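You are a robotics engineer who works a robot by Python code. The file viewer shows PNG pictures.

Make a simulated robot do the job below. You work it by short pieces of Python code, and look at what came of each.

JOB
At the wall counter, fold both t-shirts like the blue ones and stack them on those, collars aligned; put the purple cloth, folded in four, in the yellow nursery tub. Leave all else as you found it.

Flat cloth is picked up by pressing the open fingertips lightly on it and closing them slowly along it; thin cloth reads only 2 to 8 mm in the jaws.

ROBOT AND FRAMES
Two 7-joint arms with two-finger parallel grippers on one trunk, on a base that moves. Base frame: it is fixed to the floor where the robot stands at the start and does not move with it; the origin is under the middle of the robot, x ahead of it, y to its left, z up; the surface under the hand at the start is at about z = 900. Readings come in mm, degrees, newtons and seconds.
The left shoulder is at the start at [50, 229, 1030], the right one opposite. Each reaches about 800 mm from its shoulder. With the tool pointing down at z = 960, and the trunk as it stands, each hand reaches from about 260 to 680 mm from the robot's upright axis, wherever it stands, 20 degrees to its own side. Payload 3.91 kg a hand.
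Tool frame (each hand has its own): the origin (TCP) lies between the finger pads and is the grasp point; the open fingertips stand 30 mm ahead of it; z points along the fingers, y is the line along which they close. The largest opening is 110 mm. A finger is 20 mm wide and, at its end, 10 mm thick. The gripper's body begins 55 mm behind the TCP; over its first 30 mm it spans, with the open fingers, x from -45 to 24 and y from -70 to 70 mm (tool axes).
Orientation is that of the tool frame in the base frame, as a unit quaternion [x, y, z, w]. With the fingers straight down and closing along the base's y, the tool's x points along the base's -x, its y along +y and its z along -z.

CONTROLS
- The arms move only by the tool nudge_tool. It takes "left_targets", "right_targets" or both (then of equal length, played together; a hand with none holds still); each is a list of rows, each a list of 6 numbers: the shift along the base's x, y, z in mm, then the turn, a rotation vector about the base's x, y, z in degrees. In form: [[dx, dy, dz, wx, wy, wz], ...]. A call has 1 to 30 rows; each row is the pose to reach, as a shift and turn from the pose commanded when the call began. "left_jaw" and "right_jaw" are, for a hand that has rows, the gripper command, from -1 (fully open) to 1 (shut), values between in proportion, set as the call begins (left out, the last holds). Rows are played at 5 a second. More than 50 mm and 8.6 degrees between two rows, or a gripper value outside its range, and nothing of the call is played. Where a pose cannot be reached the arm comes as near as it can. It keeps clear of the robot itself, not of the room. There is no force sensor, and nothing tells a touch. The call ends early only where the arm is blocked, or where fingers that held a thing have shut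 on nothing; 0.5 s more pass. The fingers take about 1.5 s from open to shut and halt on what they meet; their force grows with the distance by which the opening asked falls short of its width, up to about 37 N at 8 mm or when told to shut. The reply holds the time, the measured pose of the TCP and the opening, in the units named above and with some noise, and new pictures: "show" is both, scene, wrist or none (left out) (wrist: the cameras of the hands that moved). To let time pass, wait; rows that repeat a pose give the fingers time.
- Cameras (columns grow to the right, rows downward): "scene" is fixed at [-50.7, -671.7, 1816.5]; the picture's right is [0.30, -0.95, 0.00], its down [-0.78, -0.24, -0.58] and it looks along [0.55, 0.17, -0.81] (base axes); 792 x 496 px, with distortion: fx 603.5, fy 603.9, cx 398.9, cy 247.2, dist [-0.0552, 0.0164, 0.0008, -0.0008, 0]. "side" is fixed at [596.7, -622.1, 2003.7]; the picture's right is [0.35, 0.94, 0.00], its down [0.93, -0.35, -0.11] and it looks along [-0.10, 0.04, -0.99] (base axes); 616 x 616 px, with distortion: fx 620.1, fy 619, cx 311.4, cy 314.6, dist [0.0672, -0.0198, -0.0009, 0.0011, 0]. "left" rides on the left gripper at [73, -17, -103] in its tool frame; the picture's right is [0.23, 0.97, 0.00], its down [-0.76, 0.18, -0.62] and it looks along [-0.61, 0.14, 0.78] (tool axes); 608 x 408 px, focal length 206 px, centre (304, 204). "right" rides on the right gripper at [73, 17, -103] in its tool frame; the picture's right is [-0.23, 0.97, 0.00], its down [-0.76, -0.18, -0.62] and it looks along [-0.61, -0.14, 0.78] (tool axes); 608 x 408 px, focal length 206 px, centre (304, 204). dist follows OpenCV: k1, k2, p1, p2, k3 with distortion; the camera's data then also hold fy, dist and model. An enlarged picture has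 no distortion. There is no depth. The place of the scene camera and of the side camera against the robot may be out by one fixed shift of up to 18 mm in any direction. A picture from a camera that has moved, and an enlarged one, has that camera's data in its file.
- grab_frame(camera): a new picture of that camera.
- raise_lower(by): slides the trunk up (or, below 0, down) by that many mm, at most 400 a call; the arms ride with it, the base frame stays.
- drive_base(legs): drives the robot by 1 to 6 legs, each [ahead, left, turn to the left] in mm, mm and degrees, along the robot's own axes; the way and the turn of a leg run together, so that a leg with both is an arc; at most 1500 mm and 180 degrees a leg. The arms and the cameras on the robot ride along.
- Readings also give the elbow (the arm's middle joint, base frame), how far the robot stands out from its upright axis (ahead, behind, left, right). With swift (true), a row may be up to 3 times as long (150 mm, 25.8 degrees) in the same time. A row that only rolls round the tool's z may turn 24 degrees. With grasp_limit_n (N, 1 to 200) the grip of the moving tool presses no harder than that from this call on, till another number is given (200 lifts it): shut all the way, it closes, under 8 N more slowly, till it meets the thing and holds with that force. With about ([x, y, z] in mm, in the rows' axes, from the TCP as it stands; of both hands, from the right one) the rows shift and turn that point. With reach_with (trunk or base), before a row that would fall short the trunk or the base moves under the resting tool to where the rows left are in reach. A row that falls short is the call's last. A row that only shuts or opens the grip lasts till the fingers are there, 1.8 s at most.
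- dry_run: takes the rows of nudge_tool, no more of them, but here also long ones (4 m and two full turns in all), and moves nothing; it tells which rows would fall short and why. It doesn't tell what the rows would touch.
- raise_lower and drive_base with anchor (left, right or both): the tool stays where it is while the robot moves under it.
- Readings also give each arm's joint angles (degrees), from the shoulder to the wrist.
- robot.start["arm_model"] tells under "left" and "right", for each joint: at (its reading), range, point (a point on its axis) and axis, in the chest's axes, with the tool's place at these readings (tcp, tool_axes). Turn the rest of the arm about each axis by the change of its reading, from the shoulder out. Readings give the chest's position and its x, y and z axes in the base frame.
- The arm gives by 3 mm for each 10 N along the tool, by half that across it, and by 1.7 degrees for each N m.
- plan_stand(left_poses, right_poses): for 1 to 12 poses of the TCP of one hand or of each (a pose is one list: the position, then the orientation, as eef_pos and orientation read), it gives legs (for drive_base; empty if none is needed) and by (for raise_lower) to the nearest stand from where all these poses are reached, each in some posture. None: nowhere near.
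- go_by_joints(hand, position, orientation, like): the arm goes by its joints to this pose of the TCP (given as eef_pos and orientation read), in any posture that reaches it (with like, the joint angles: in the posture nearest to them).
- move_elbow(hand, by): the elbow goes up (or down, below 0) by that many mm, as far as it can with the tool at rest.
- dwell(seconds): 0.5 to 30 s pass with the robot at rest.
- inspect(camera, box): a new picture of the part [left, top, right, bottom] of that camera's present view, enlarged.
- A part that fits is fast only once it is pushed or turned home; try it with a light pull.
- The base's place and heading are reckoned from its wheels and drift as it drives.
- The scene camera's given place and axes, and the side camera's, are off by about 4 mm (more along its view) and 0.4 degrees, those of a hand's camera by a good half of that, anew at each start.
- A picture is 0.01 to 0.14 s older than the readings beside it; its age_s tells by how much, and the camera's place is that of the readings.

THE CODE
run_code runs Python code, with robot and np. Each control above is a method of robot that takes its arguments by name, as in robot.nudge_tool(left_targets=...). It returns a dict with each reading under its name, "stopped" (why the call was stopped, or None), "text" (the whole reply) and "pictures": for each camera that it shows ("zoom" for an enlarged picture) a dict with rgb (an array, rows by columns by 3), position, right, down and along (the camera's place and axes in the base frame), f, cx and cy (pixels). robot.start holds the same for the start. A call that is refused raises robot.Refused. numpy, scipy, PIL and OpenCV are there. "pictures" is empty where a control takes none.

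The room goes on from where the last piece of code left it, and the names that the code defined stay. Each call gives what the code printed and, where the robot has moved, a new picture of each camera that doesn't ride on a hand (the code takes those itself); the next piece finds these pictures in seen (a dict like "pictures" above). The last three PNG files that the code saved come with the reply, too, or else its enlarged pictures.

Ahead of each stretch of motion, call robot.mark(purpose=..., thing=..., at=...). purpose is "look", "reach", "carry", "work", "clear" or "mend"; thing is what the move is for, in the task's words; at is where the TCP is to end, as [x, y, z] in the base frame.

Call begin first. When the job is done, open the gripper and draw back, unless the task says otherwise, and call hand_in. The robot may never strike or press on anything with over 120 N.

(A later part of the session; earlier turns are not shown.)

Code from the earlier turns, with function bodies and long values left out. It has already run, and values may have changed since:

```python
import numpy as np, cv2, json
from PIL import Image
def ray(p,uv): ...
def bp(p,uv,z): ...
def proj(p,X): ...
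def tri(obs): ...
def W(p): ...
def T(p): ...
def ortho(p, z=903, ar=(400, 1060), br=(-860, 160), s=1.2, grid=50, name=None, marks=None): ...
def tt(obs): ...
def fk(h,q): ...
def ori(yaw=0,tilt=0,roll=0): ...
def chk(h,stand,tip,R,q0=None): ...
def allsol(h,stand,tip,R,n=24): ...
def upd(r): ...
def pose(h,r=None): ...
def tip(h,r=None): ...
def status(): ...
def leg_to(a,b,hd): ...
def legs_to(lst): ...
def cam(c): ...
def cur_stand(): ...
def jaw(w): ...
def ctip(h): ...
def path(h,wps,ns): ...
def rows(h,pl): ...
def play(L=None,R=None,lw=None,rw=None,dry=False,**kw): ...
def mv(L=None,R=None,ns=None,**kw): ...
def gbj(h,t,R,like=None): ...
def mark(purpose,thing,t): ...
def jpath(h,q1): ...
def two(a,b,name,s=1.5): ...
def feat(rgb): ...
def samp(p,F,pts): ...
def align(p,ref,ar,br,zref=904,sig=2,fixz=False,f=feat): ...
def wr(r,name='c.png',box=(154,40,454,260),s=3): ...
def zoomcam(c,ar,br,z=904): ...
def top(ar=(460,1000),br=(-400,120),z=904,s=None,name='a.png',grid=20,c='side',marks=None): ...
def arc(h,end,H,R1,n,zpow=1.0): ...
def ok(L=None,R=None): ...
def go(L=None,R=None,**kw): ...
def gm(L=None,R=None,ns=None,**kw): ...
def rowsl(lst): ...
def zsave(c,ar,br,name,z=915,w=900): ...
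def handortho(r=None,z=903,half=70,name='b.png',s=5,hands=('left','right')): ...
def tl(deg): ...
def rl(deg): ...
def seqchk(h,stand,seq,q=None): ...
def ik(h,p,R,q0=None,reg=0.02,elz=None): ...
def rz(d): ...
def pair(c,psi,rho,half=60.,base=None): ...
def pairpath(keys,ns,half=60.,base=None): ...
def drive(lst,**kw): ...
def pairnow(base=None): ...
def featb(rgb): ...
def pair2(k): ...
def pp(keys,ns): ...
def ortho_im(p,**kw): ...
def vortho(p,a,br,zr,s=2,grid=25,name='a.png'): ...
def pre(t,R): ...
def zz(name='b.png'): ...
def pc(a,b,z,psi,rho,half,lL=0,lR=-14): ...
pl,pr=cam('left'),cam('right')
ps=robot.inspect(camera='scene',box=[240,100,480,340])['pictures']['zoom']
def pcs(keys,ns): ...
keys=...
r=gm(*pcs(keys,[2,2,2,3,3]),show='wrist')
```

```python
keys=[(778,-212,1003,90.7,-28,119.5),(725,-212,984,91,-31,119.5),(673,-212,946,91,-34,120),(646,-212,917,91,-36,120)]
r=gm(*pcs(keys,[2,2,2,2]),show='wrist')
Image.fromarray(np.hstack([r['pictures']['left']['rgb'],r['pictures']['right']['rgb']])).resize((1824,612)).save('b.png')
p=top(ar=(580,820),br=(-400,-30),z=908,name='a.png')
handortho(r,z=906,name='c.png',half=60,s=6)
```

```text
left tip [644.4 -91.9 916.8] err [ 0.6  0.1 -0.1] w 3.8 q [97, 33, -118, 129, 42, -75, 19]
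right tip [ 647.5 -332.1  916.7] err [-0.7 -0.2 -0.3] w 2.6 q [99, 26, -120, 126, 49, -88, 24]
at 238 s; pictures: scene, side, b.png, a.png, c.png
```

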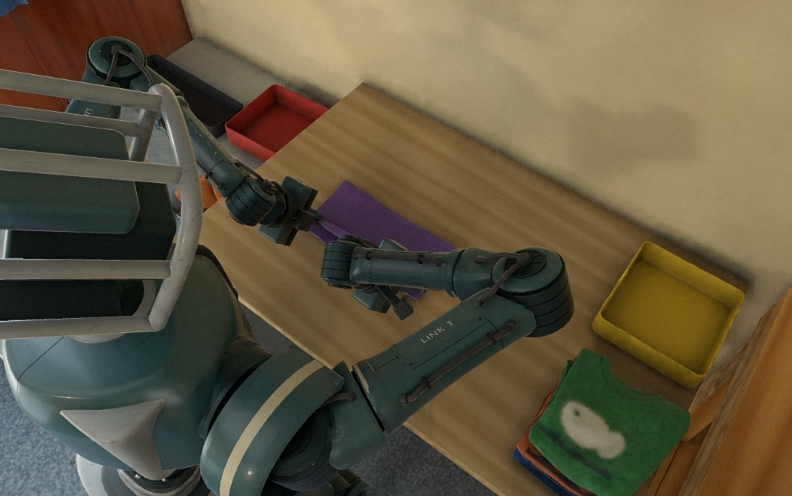

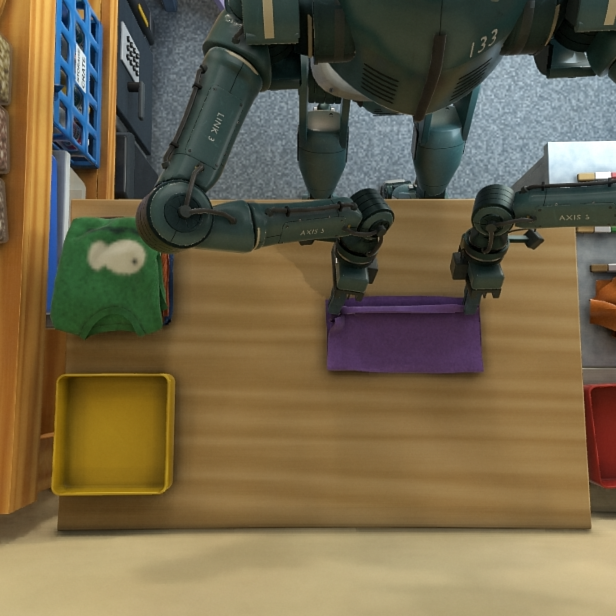

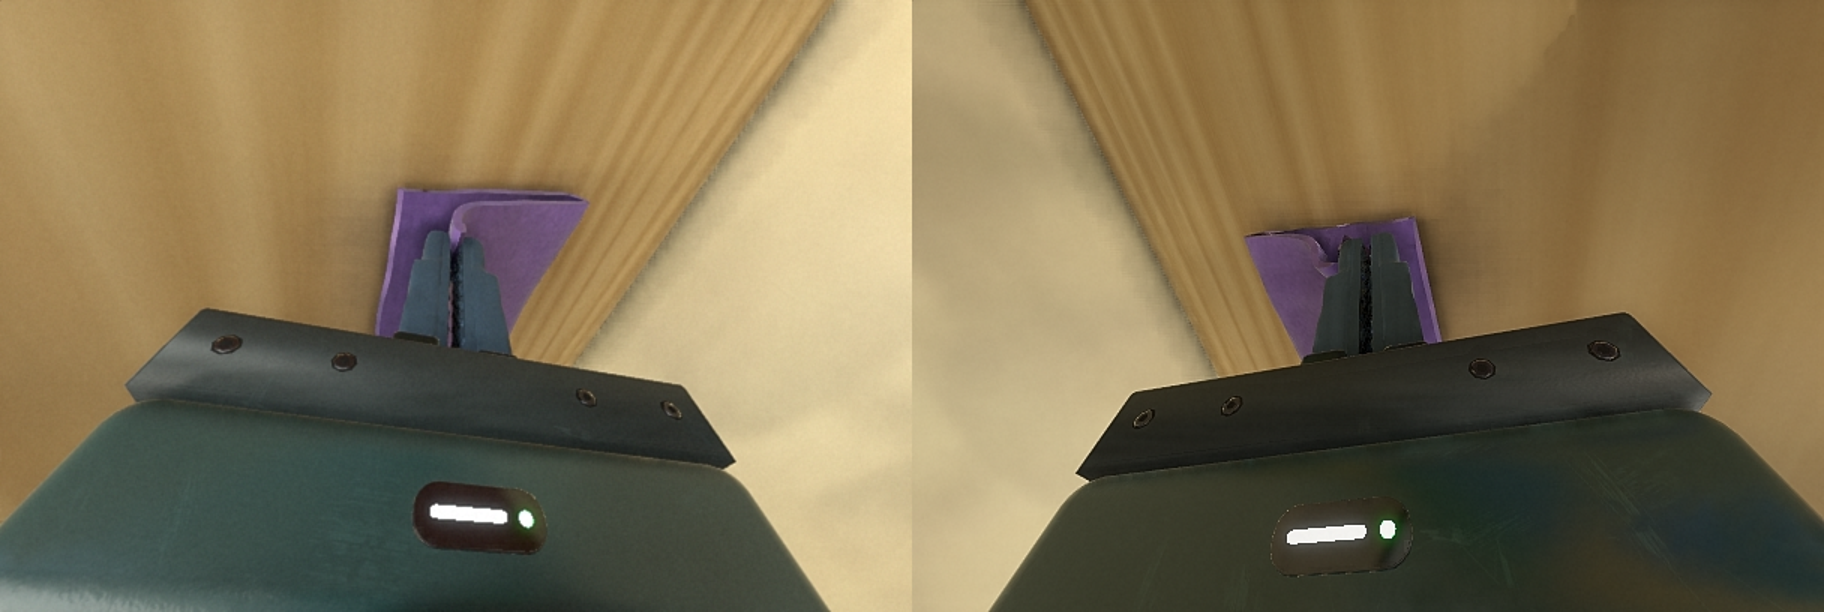

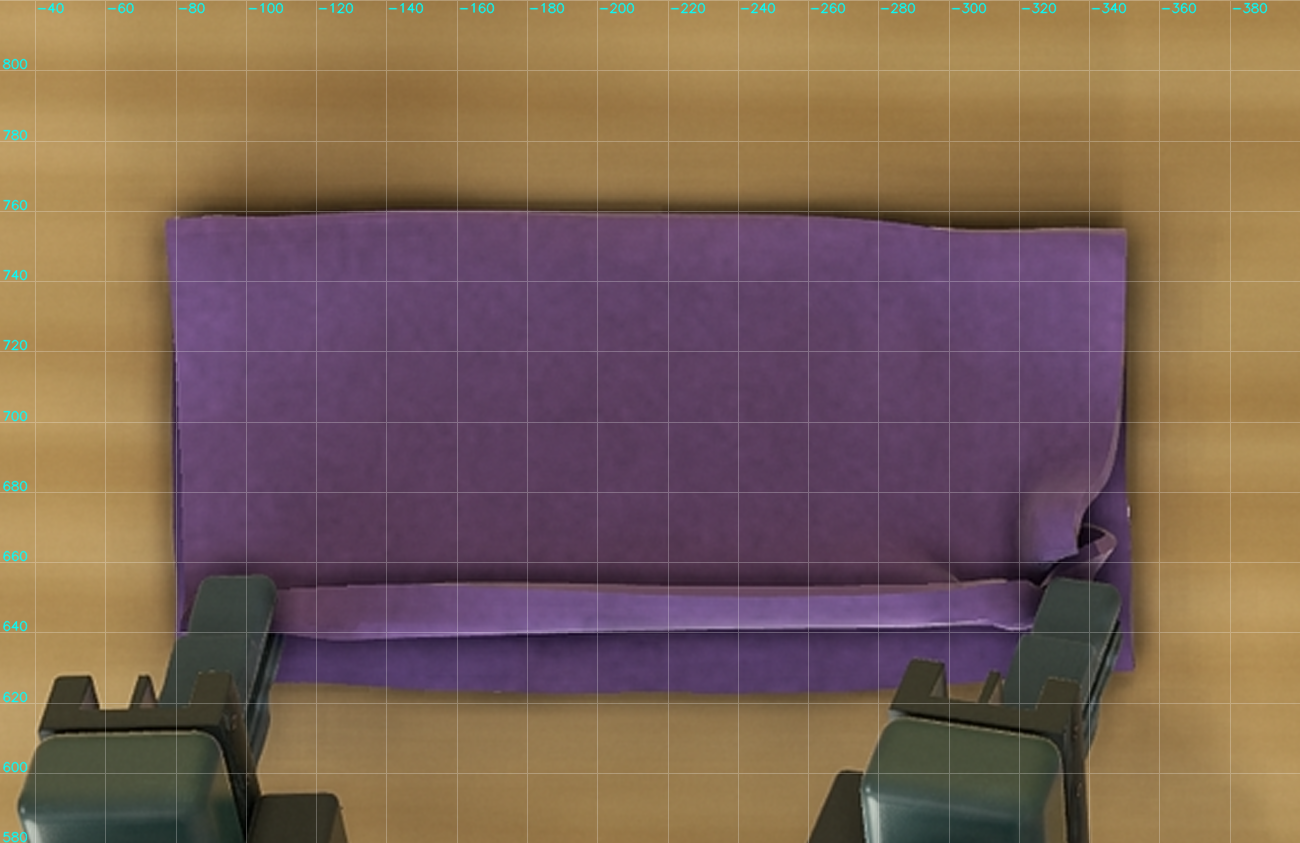

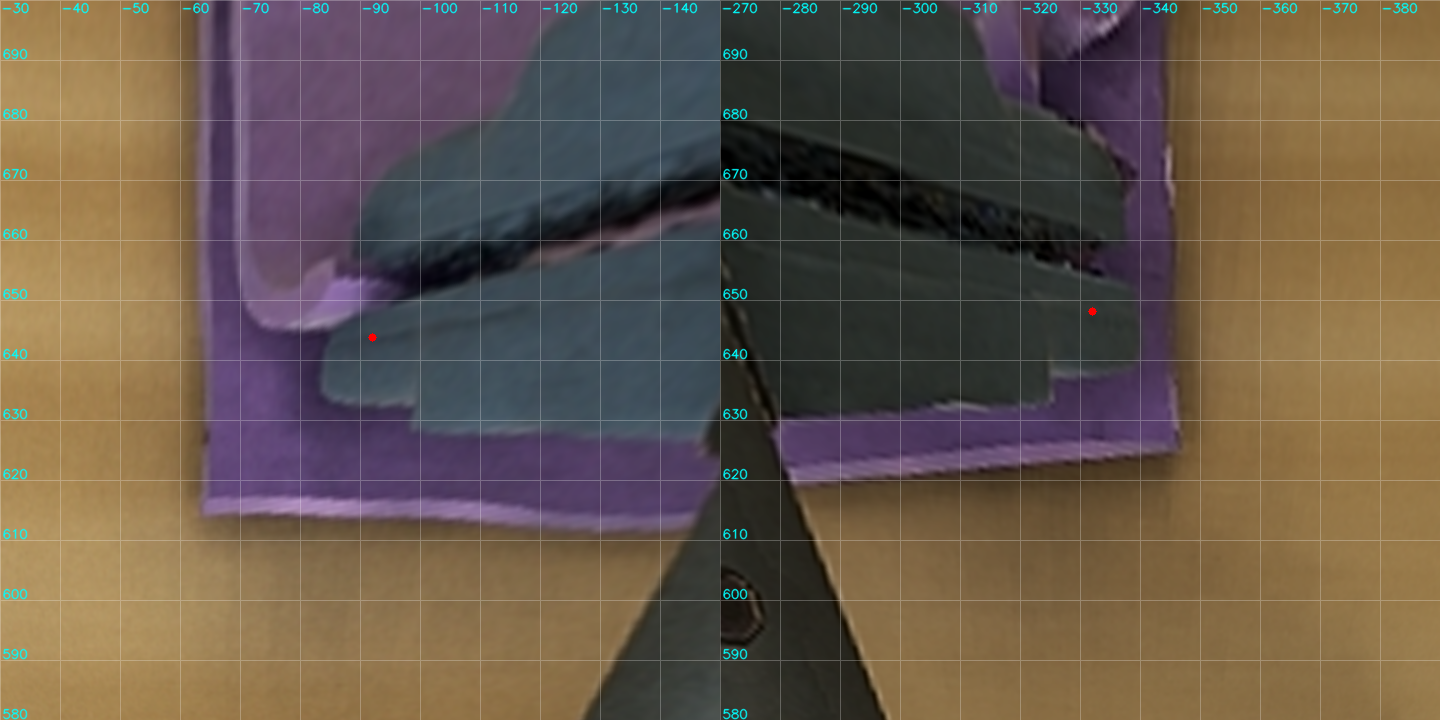

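```python
mark('clear','purple cloth',(610,-320,990))
keys=[(643,-212,916,91,-22,120,0,-10),(626,-212,912,91,-8,121,0,-5),(598,-212,912,91,0,122,0,0)]
Lw,Rw,_=pcs(keys,None)
Lw=[(t-[0,0,1],R) for t,R in Lw];Rw=[(t+[0,0,.5],R) for t,R in Rw]
Lw+=[((600,-90,945),rz(80)@ori(180)),((640,-95,1000),rz(55)@ori(180))]
Rw+=[((598,-332,945),rz(80)@ori(0)),((605,-315,1000),rz(55)@ori(0))]
r=gm(Lw,Rw,[2,2,2,2,3],lw=16,rw=16,show='wrist')
Image.fromarray(np.hstack([r['pictures']['left']['rgb'],r['pictures']['right']['rgb']])).resize((1824,612)).save('b.png')
p=top(ar=(580,820),br=(-400,-30),z=908,name='a.png')
handortho(r,z=906,name='c.png',half=90,s=4.5)
```

```text
left tip [ 640.1  -94.3 1000.1] err [0.  0.7 0.1] w 15.8 q [106, 32, -103, 106, 101, -82, -56]
right tip [ 604.5 -314.8 1000.3] err [-0.5  0.2  0.3] w 15.6 q [108, 37, -104, 116, 101, -81, 23]
at 241 s; pictures: scene, side, b.png, a.png, c.png
```

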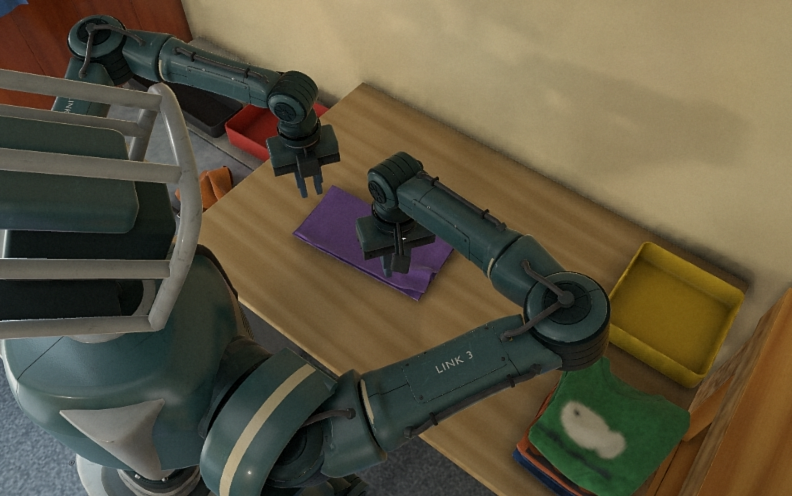

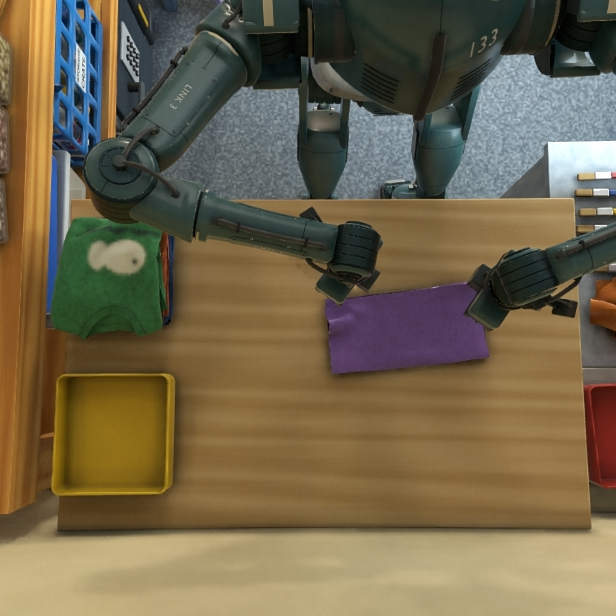

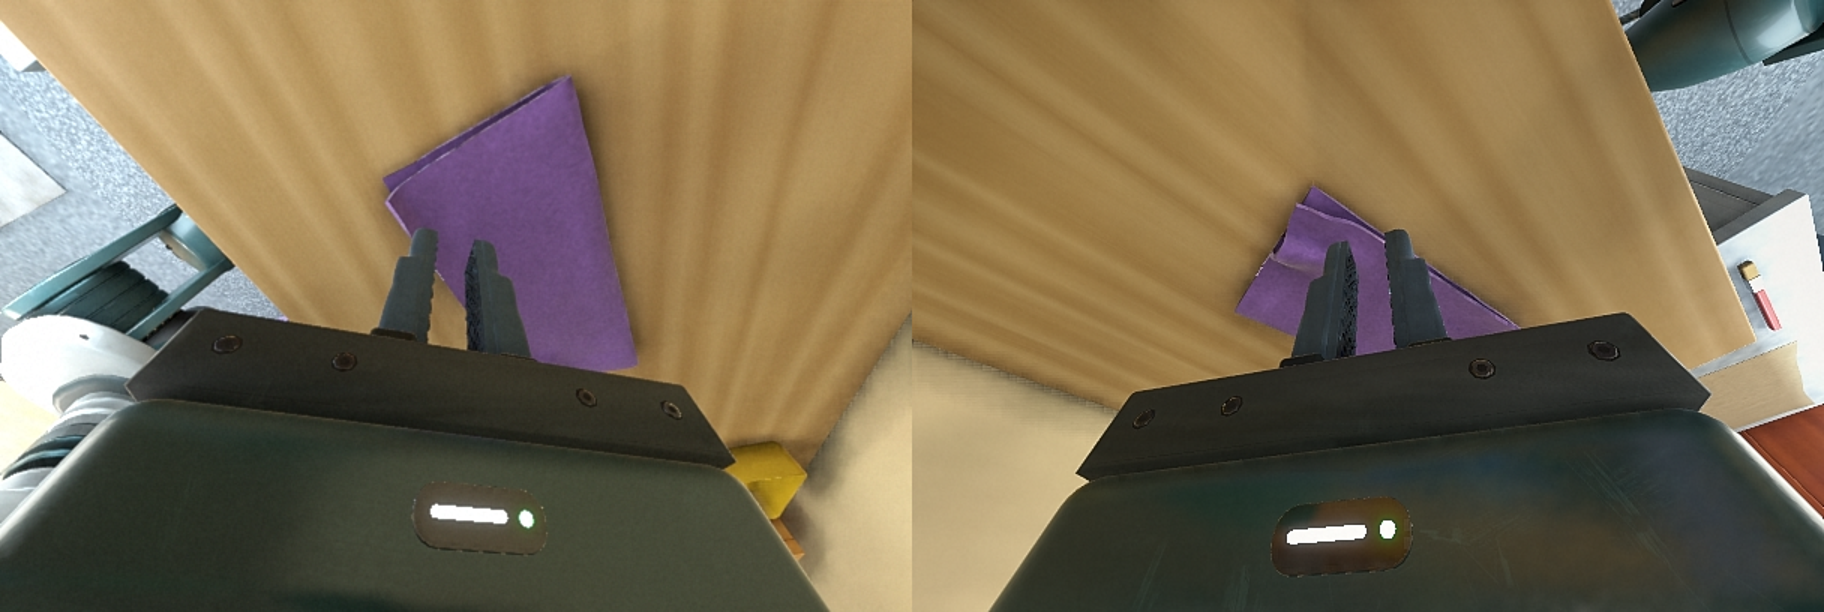

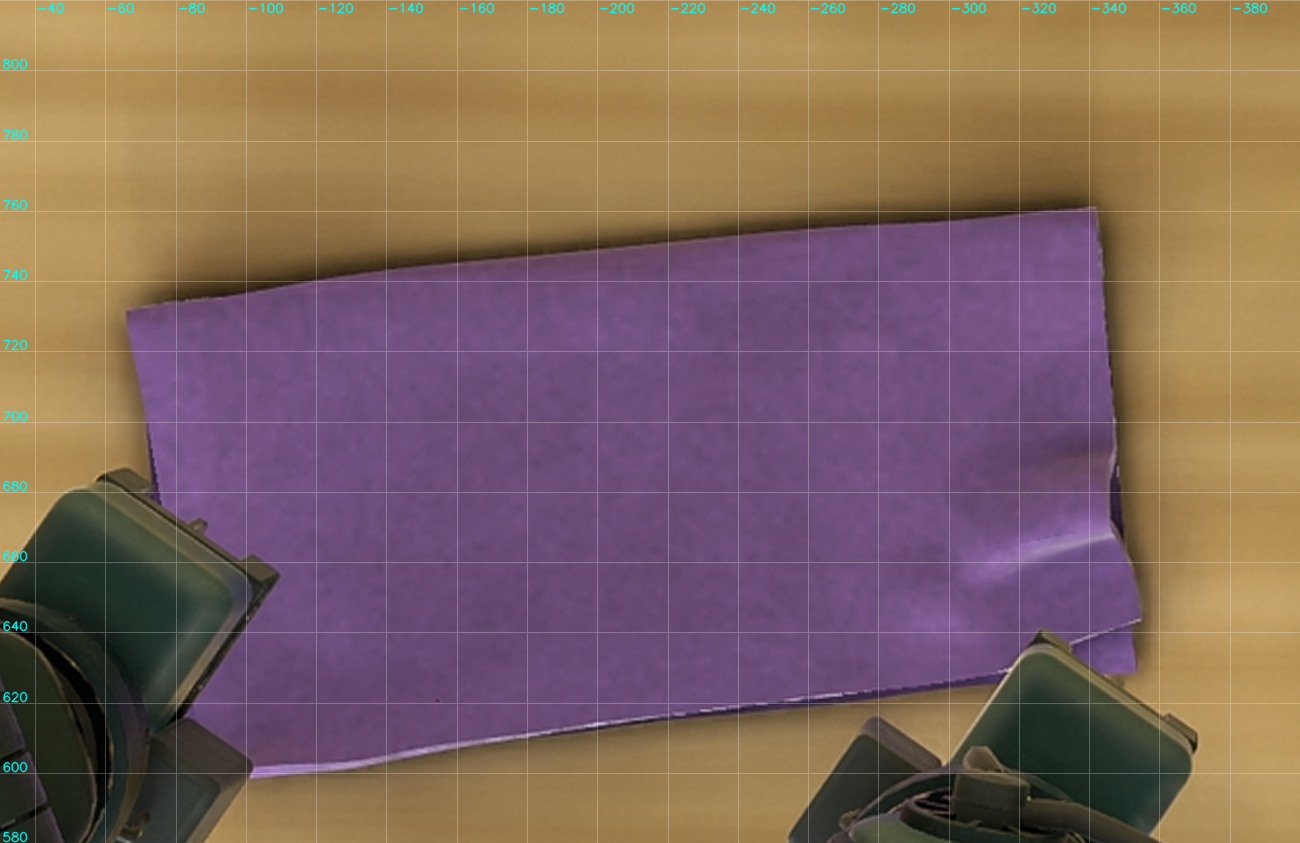

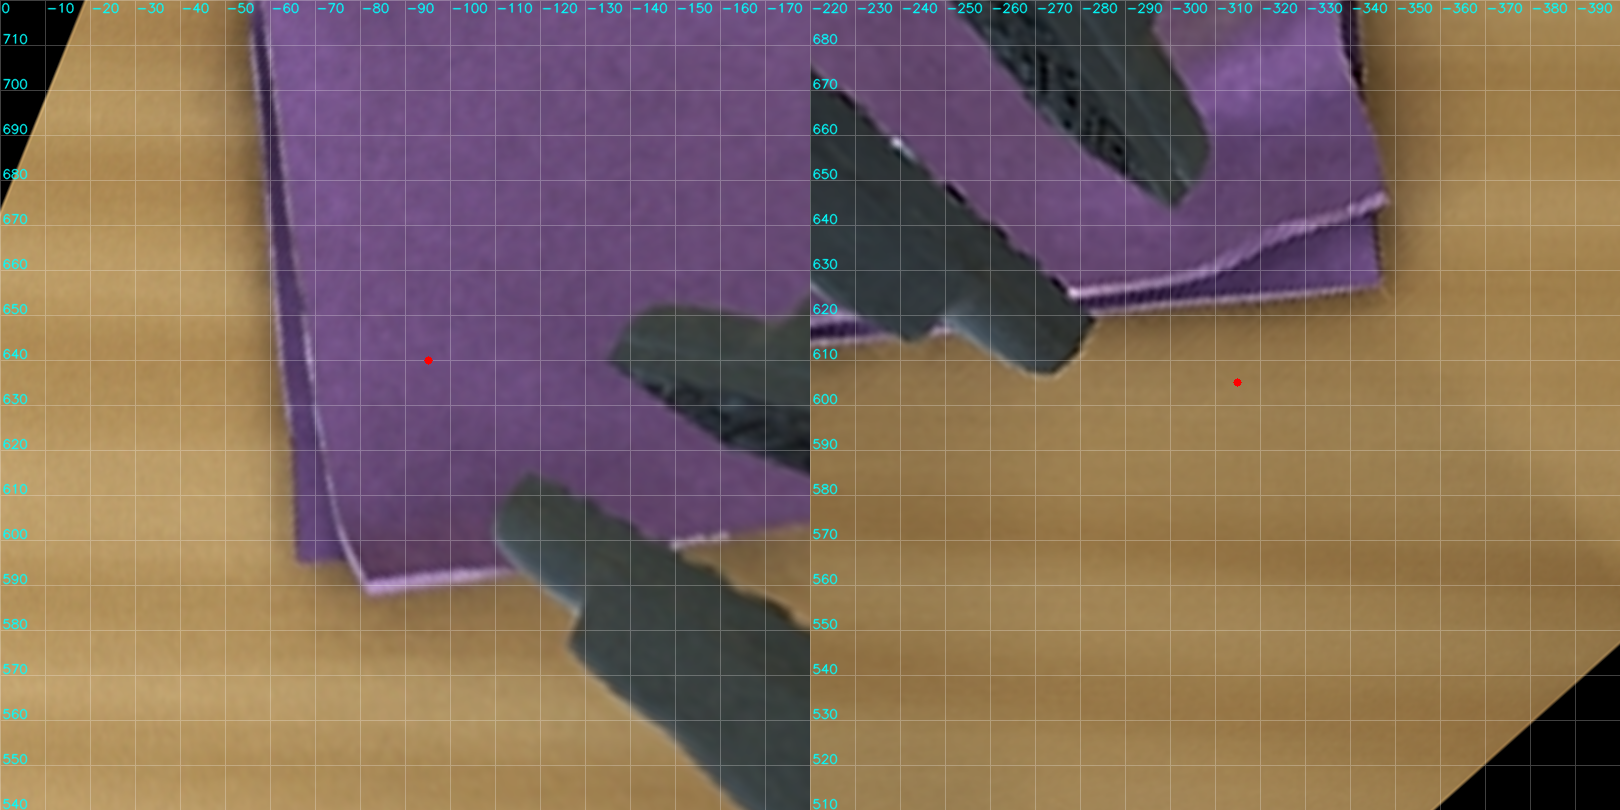

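```python
mark('reach','purple cloth',(612,-84,902))
RL=rz(6)@rl(-5)@tl(-4)@ori(180);RR=rz(6)@rl(-5)@tl(9)@ori(0)
Lw=[((705,-72,990),rz(20)@rl(-3)@tl(-3)@ori(180)),((715,-67,946),RL)]
Rw=[((600,-130,990),rz(20)@rl(-3)@tl(6)@ori(0)),((605,-82,946),RR)]
r=gm(Lw,Rw,[5,3],lw=32,rw=32,show='wrist')
handortho(r,z=905,name='c.png',half=60,s=6)
Image.fromarray(np.hstack([r['pictures']['left']['rgb'],r['pictures']['right']['rgb']])).resize((1824,612)).save('b.png')
p=top(ar=(580,820),br=(-400,-30),z=906,name='a.png')
```

```text
left tip [715.  -66.4 945.9] err [ 0.   0.6 -0.1] w 31.8 q [96, 31, -103, 85, 102, -79, -124]
right tip [604.7 -81.8 945.9] err [-0.2  0.1 -0.1] w 31.6 q [104, -11, -108, 85, 97, -75, 89]
at 243 s; pictures: scene, side, c.png, b.png, a.png
```

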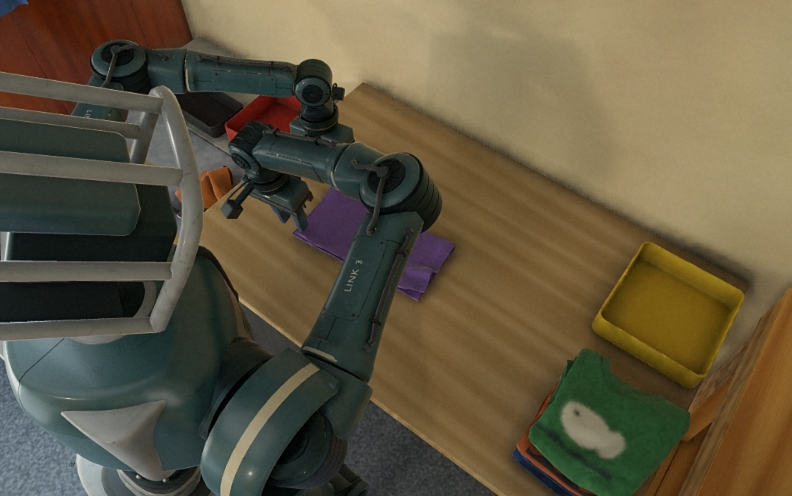

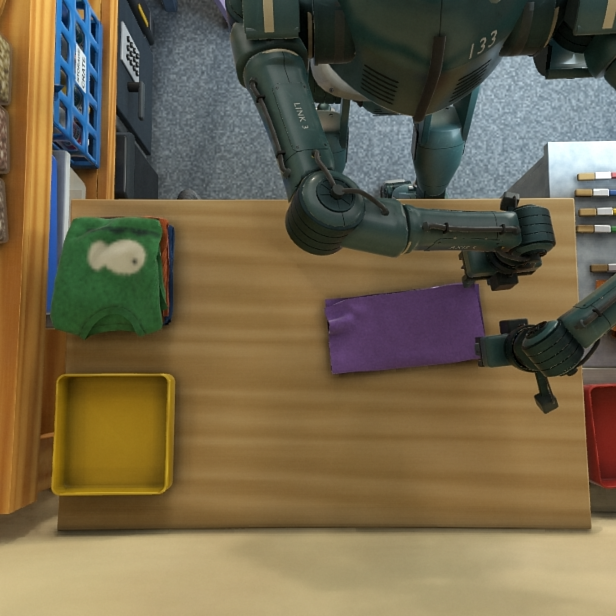

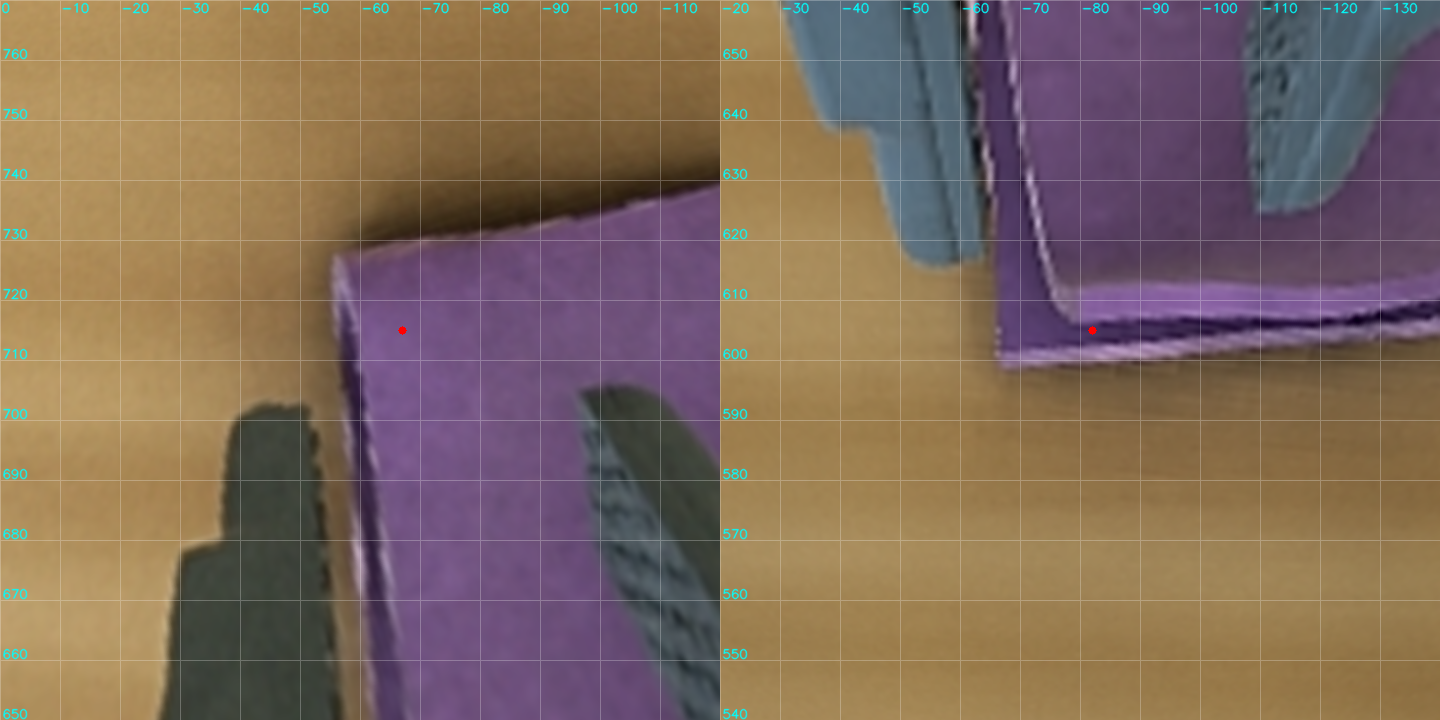

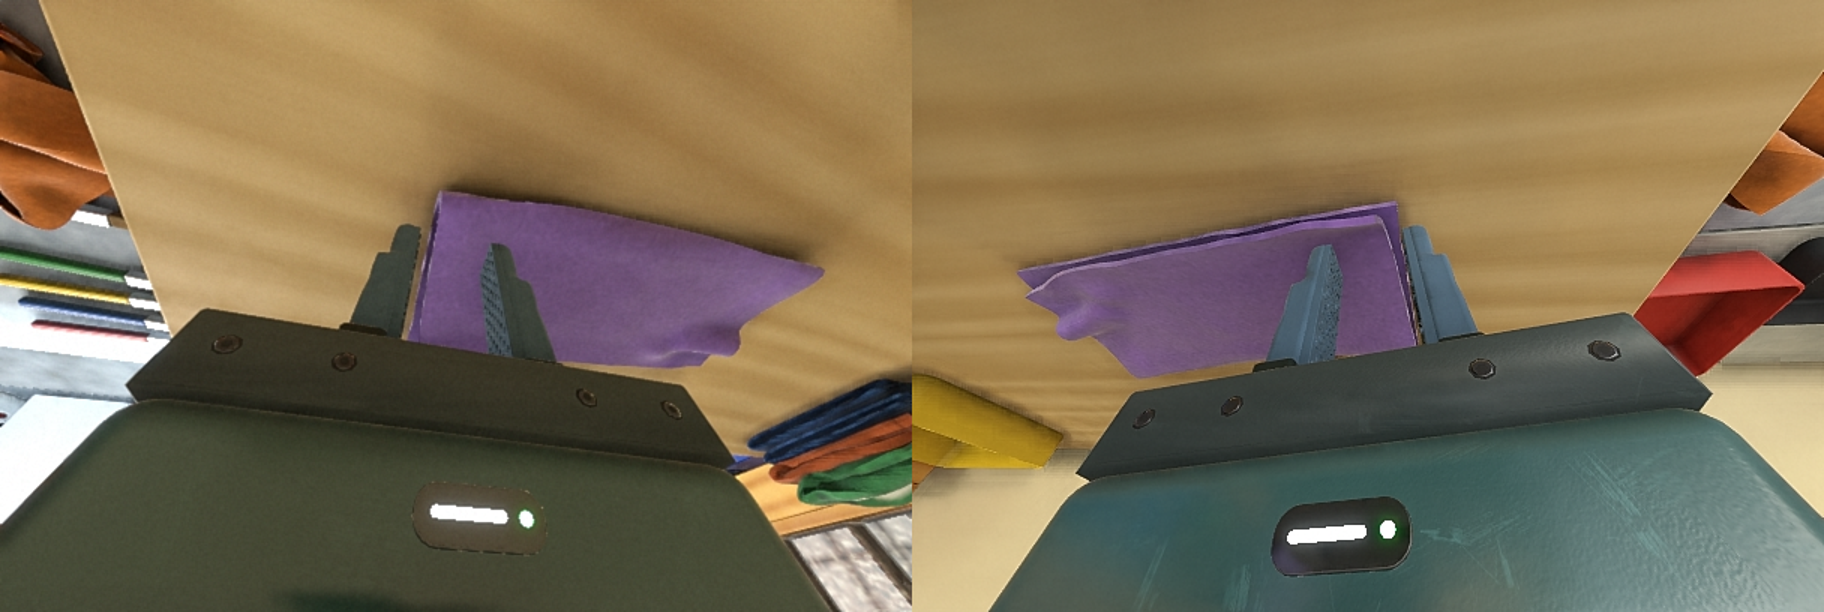

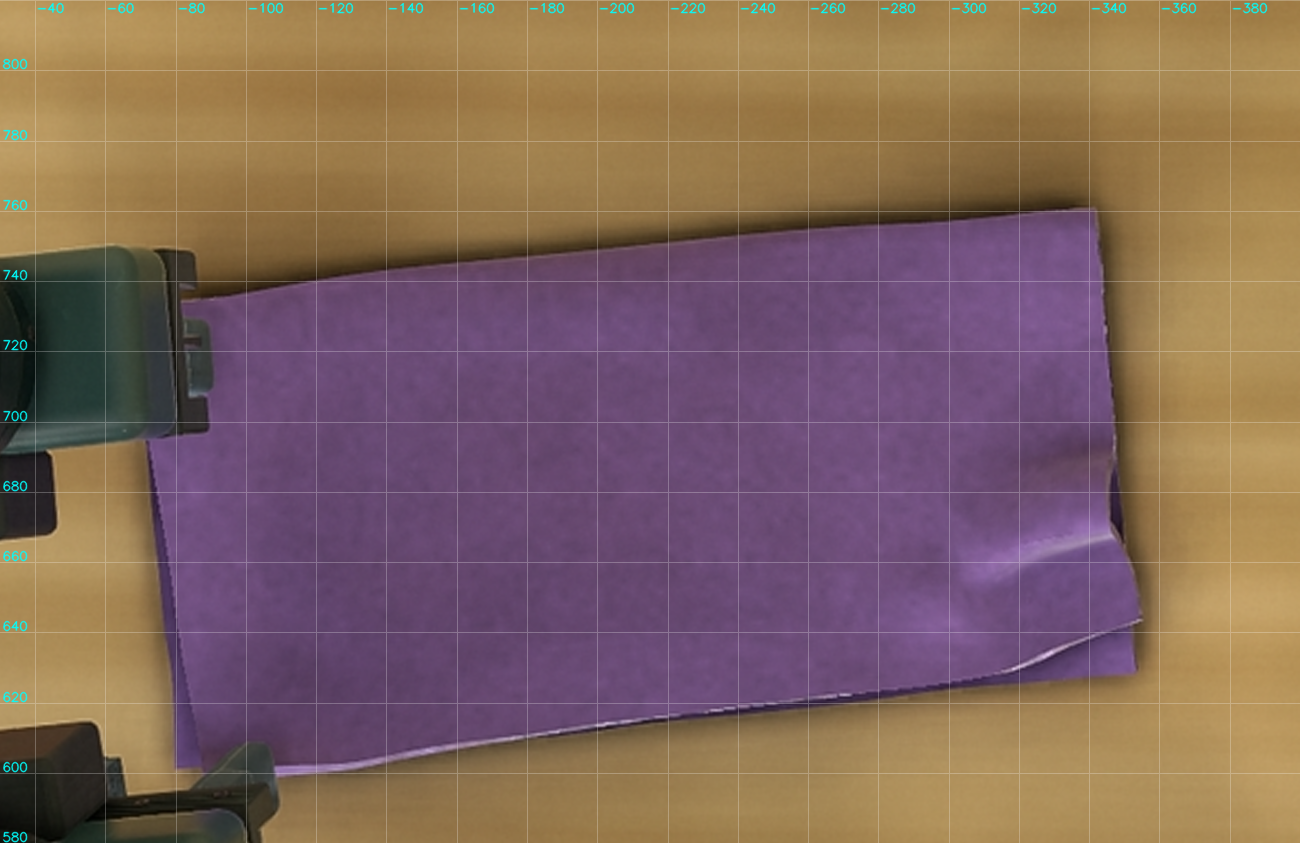

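```python
RL=rz(6)@rl(-5)@tl(-6)@ori(180);RR=rz(6)@rl(-5)@tl(12)@ori(0)
PL=np.array([713,-69.5,901.3]);PR=np.array([616.5,-79.3,904.3])
r=gm([(PL+[1,1,13],RL),(PL,None)],[(PR+[-2,1,13],RR),(PR,None)],[2,2])
```

```text
left tip [713.4 -68.4 903. ] err [0.1 1.1 1.7] w 31.8 q [90, 30, -104, 82, 100, -76, -126]
right tip [616.1 -79.2 906.4] err [-0.5  0.1  2.1] w 31.6 q [100, -13, -114, 83, 91, -71, 91]
at 244 s; pictures: scene, side
```

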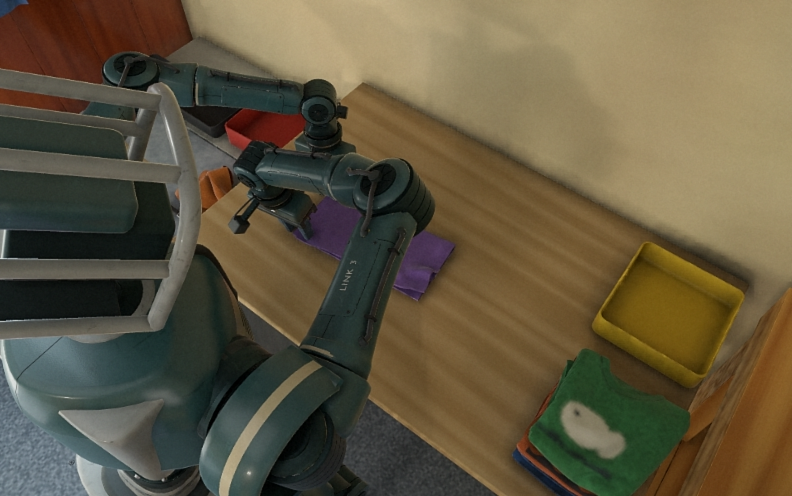

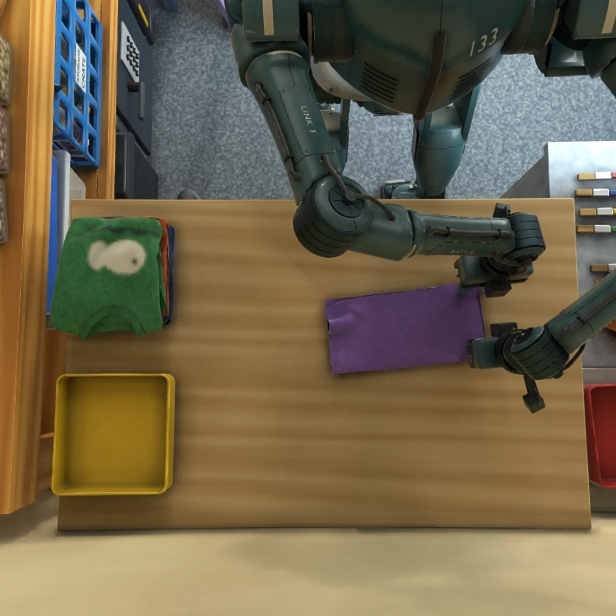

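```python
u=np.array([0.105,-0.995,0]);v=np.array([0.995,0.105,0])
r=gm([(PL,None),(PL+7*u+[0,0,-.7],None)],[(PR,None),(PR+7*u+[0,0,-.7],None)],[1,4],lw=0,rw=0,grasp_limit_n=35)
zz()
p=top(ar=(580,820),br=(-400,-30),z=906,name='a.png')
```

```text
left tip [713.8 -74.1 903. ] err [-0.1  2.2  2.5] w 3.8 q [90, 29, -104, 81, 100, -76, -125]
right tip [617.  -84.1 906.8] err [-0.5  1.9  3.2] w 3.6 q [101, -12, -114, 85, 90, -70, 92]
at 246 s; pictures: scene, side, b.png, a.png
```

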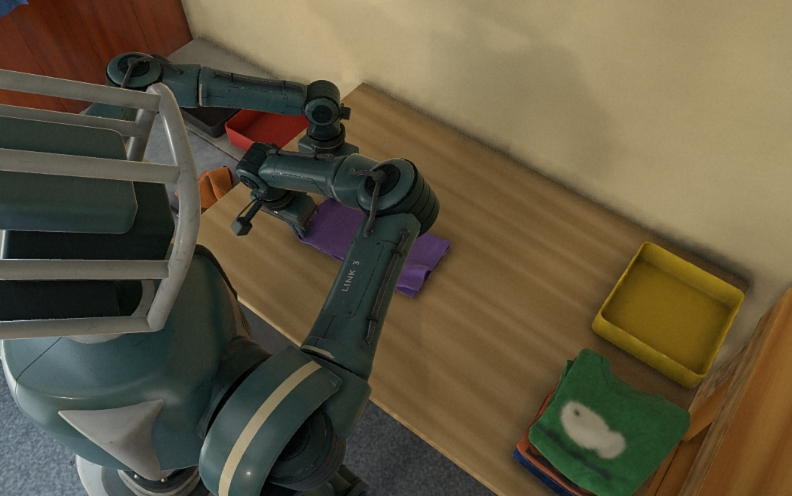

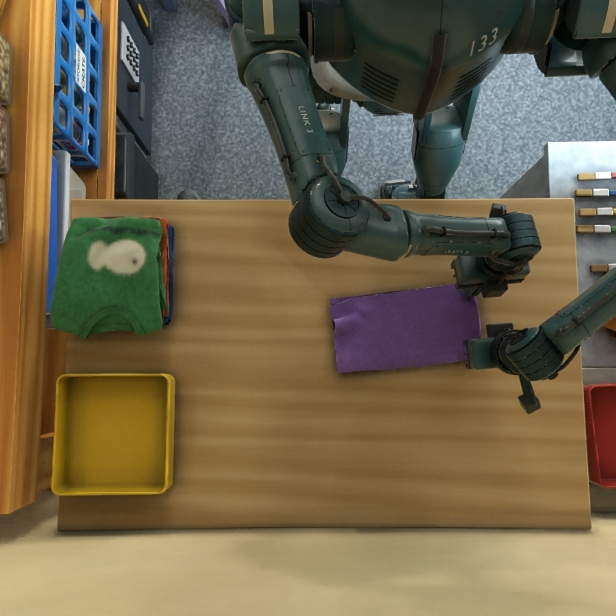

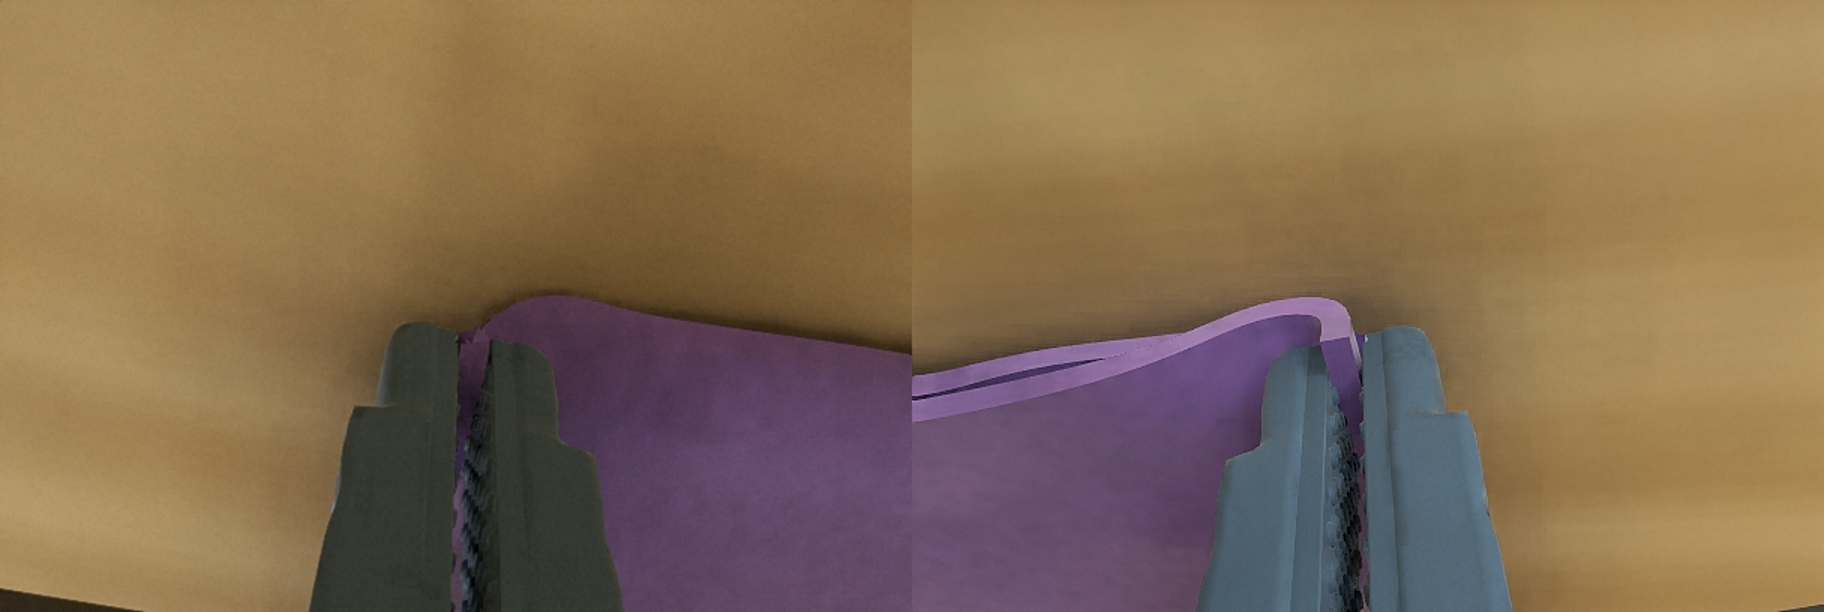

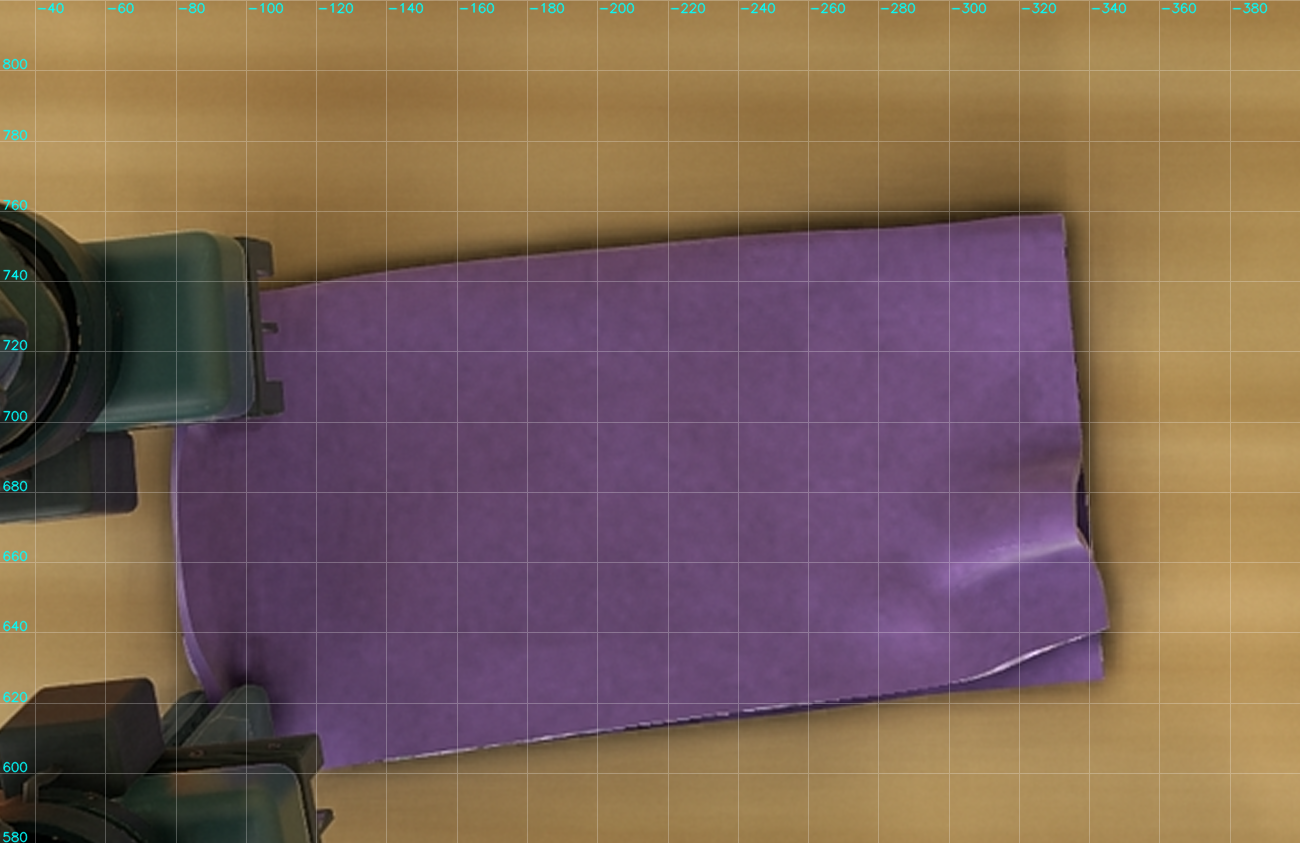

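```python
eL=ctip('left')+231*u;eL[2]=919;eR=ctip('right')+231*u;eR[2]=921.5
mark('work','purple cloth',eR)
RL=rz(6)@rl(12)@tl(-6)@ori(180);RR=rz(6)@rl(12)@tl(12)@ori(0)
r=go(arc('left',eL,98,RL,11),arc('right',eR,98,RR,11),grasp_limit_n=200,show='wrist')
Image.fromarray(np.hstack([r['pictures']['left']['rgb'],r['pictures']['right']['rgb']])).resize((1824,612)).save('b.png')
p=top(ar=(580,820),br=(-400,-120),z=910,name='a.png')
handortho(r,z=906,name='c.png',half=60,s=6)
```

```text
DRY: left hand would fall short: row 9, 10, 11 (row 9: joint 2 at its end (1 is at the shoulder); short by 4.0 mm and 0.0 degrees; no clear posture reaches the last pose from here; it does with the base 71.0 mm ahead and -71.0 to the left; with reach_with the robot looks for a place from which the rows are in reach)
Traceback (most recent call last):
  File "code115", line 4, in <module>
    r=go(arc('left',eL,98,RL,11),arc('right',eR,98,RR,11),grasp_limit_n=200,show='wrist')
  File "code22", line 11, in go
    raise RuntimeError('not reachable')
RuntimeError: not reachable
at 246 s; pictures: scene, side
```

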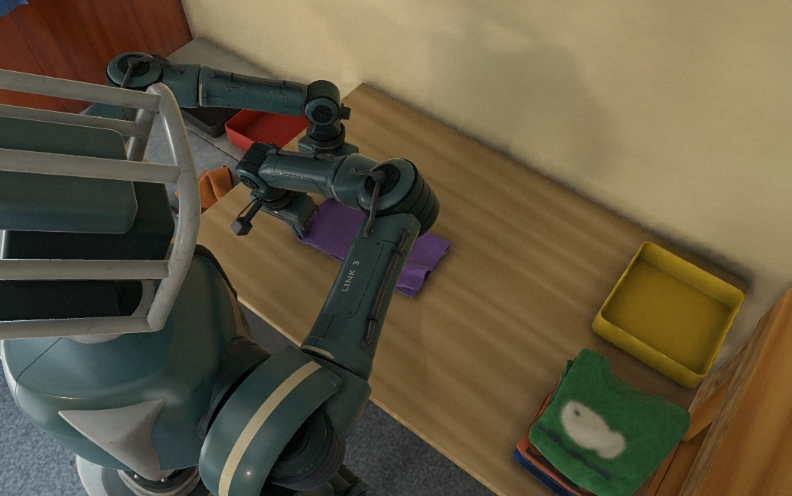

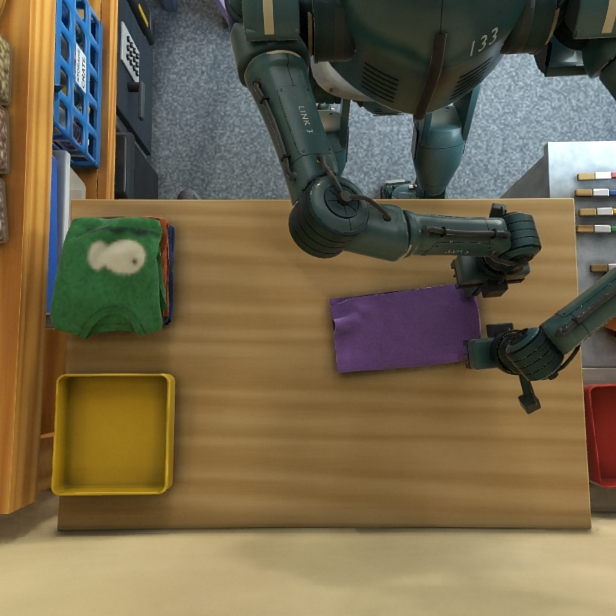

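```python
for rL,lL,lR in ((4,-2,15),(0,0,17),(-3,0,17)):
    RL=rz(6)@rl(rL)@tl(lL)@ori(180);RR=rz(6)@rl(8)@tl(lR)@ori(0)
    aL=arc('left',eL,98,RL,11);aR=arc('right',eR,98,RR,11)
    bL=rowsl([(eL+15*u,rz(6)@rl(rL-5)@tl(lL)@ori(180)),(eL+30*u,rz(6)@rl(rL-10)@tl(lL)@ori(180)),(eL+45*u,rz(6)@rl(rL-14)@tl(lL)@ori(180))])
    bR=rowsl([(eR+15*u,RR),(eR+30*u,RR),(eR+45*u,RR)])
    print(rL,lL,ok(aL+bL,aR+bR))
    seqchk('left',cur_stand(),[(eL,RL),(eL+45*u,rz(6)@rl(rL-14)@tl(lL)@ori(180))])
```

```text
4 -2 True
  left [ 738. -306.  919.] [87, -22, -102, 29, 98, -87, -124] err 0.1 mg 1 el [ 539. -107. 1175.]
  left [ 743. -351.  919.] [87, -19, -101, 34, 105, -75, -124] err 0.0 mg 4 el [ 545.  -93. 1174.]
0 0 True
  left [ 738. -306.  919.] [89, -16, -103, 42, 99, -81, -119] err 0.0 mg 7 el [ 552.  -75. 1183.]
  left [ 743. -351.  919.] [88, -14, -102, 44, 105, -68, -120] err 0.0 mg 9 el [ 555.  -64. 1179.]
-3 0 True
  left [ 738. -306.  919.] [90, -13, -104, 46, 101, -78, -118] err 0.0 mg 10 el [ 556.  -59. 1186.]
  left [ 743. -351.  919.] [89, -11, -103, 48, 106, -65, -120] err 0.0 mg 12 el [ 558.  -50. 1180.]
at 246 s; pictures: scene, side
```

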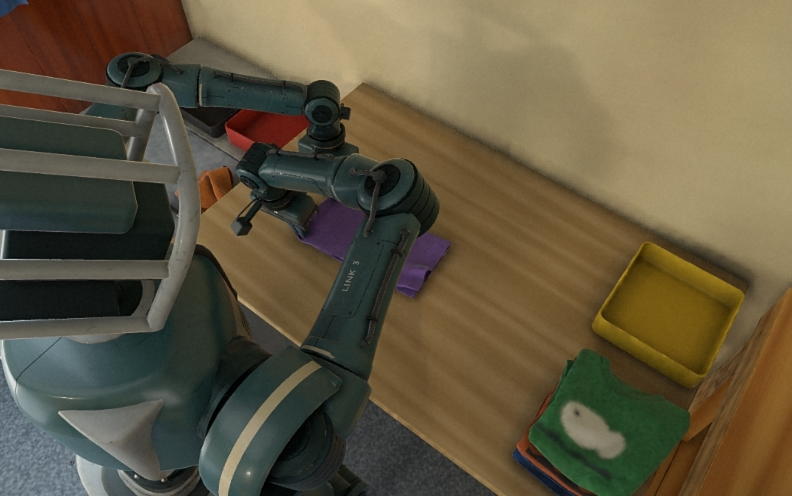

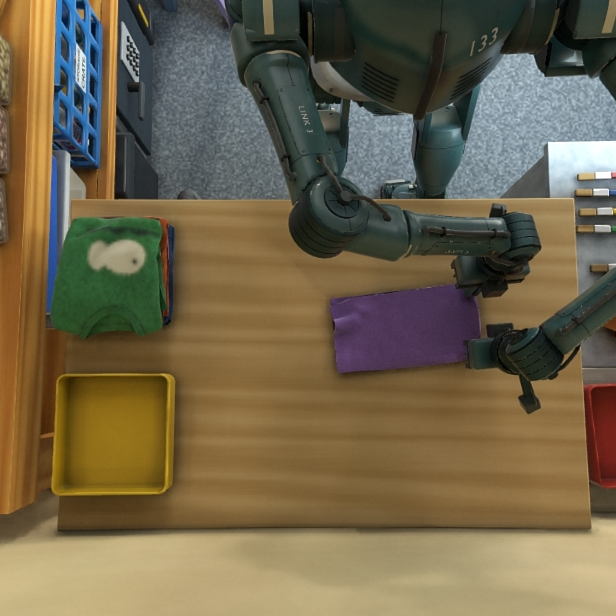

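```python
mark('work','purple cloth',eR)
RL=rz(6)@rl(2)@tl(-1)@ori(180);RR=rz(6)@rl(8)@tl(16)@ori(0)
r=go(arc('left',eL,98,RL,11),arc('right',eR,98,RR,11),grasp_limit_n=200,show='wrist')
Image.fromarray(np.hstack([r['pictures']['left']['rgb'],r['pictures']['right']['rgb']])).resize((1824,612)).save('b.png')
p=top(ar=(580,820),br=(-400,-120),z=910,name='a.png')
handortho(r,z=906,name='c.png',half=60,s=6)
```

```text
left tip [ 738.3 -305.7  918.8] err [ 0.2  0.7 -0.2] w 3.6 q [88, -18, -102, 38, 98, -84, -121]
right tip [ 641.6 -316.8  921.6] err [ 0.2 -0.7  0.1] w 3.6 q [104, 42, -118, 122, 74, -57, 82]
at 249 s; pictures: scene, side, b.png, a.png, c.png
```

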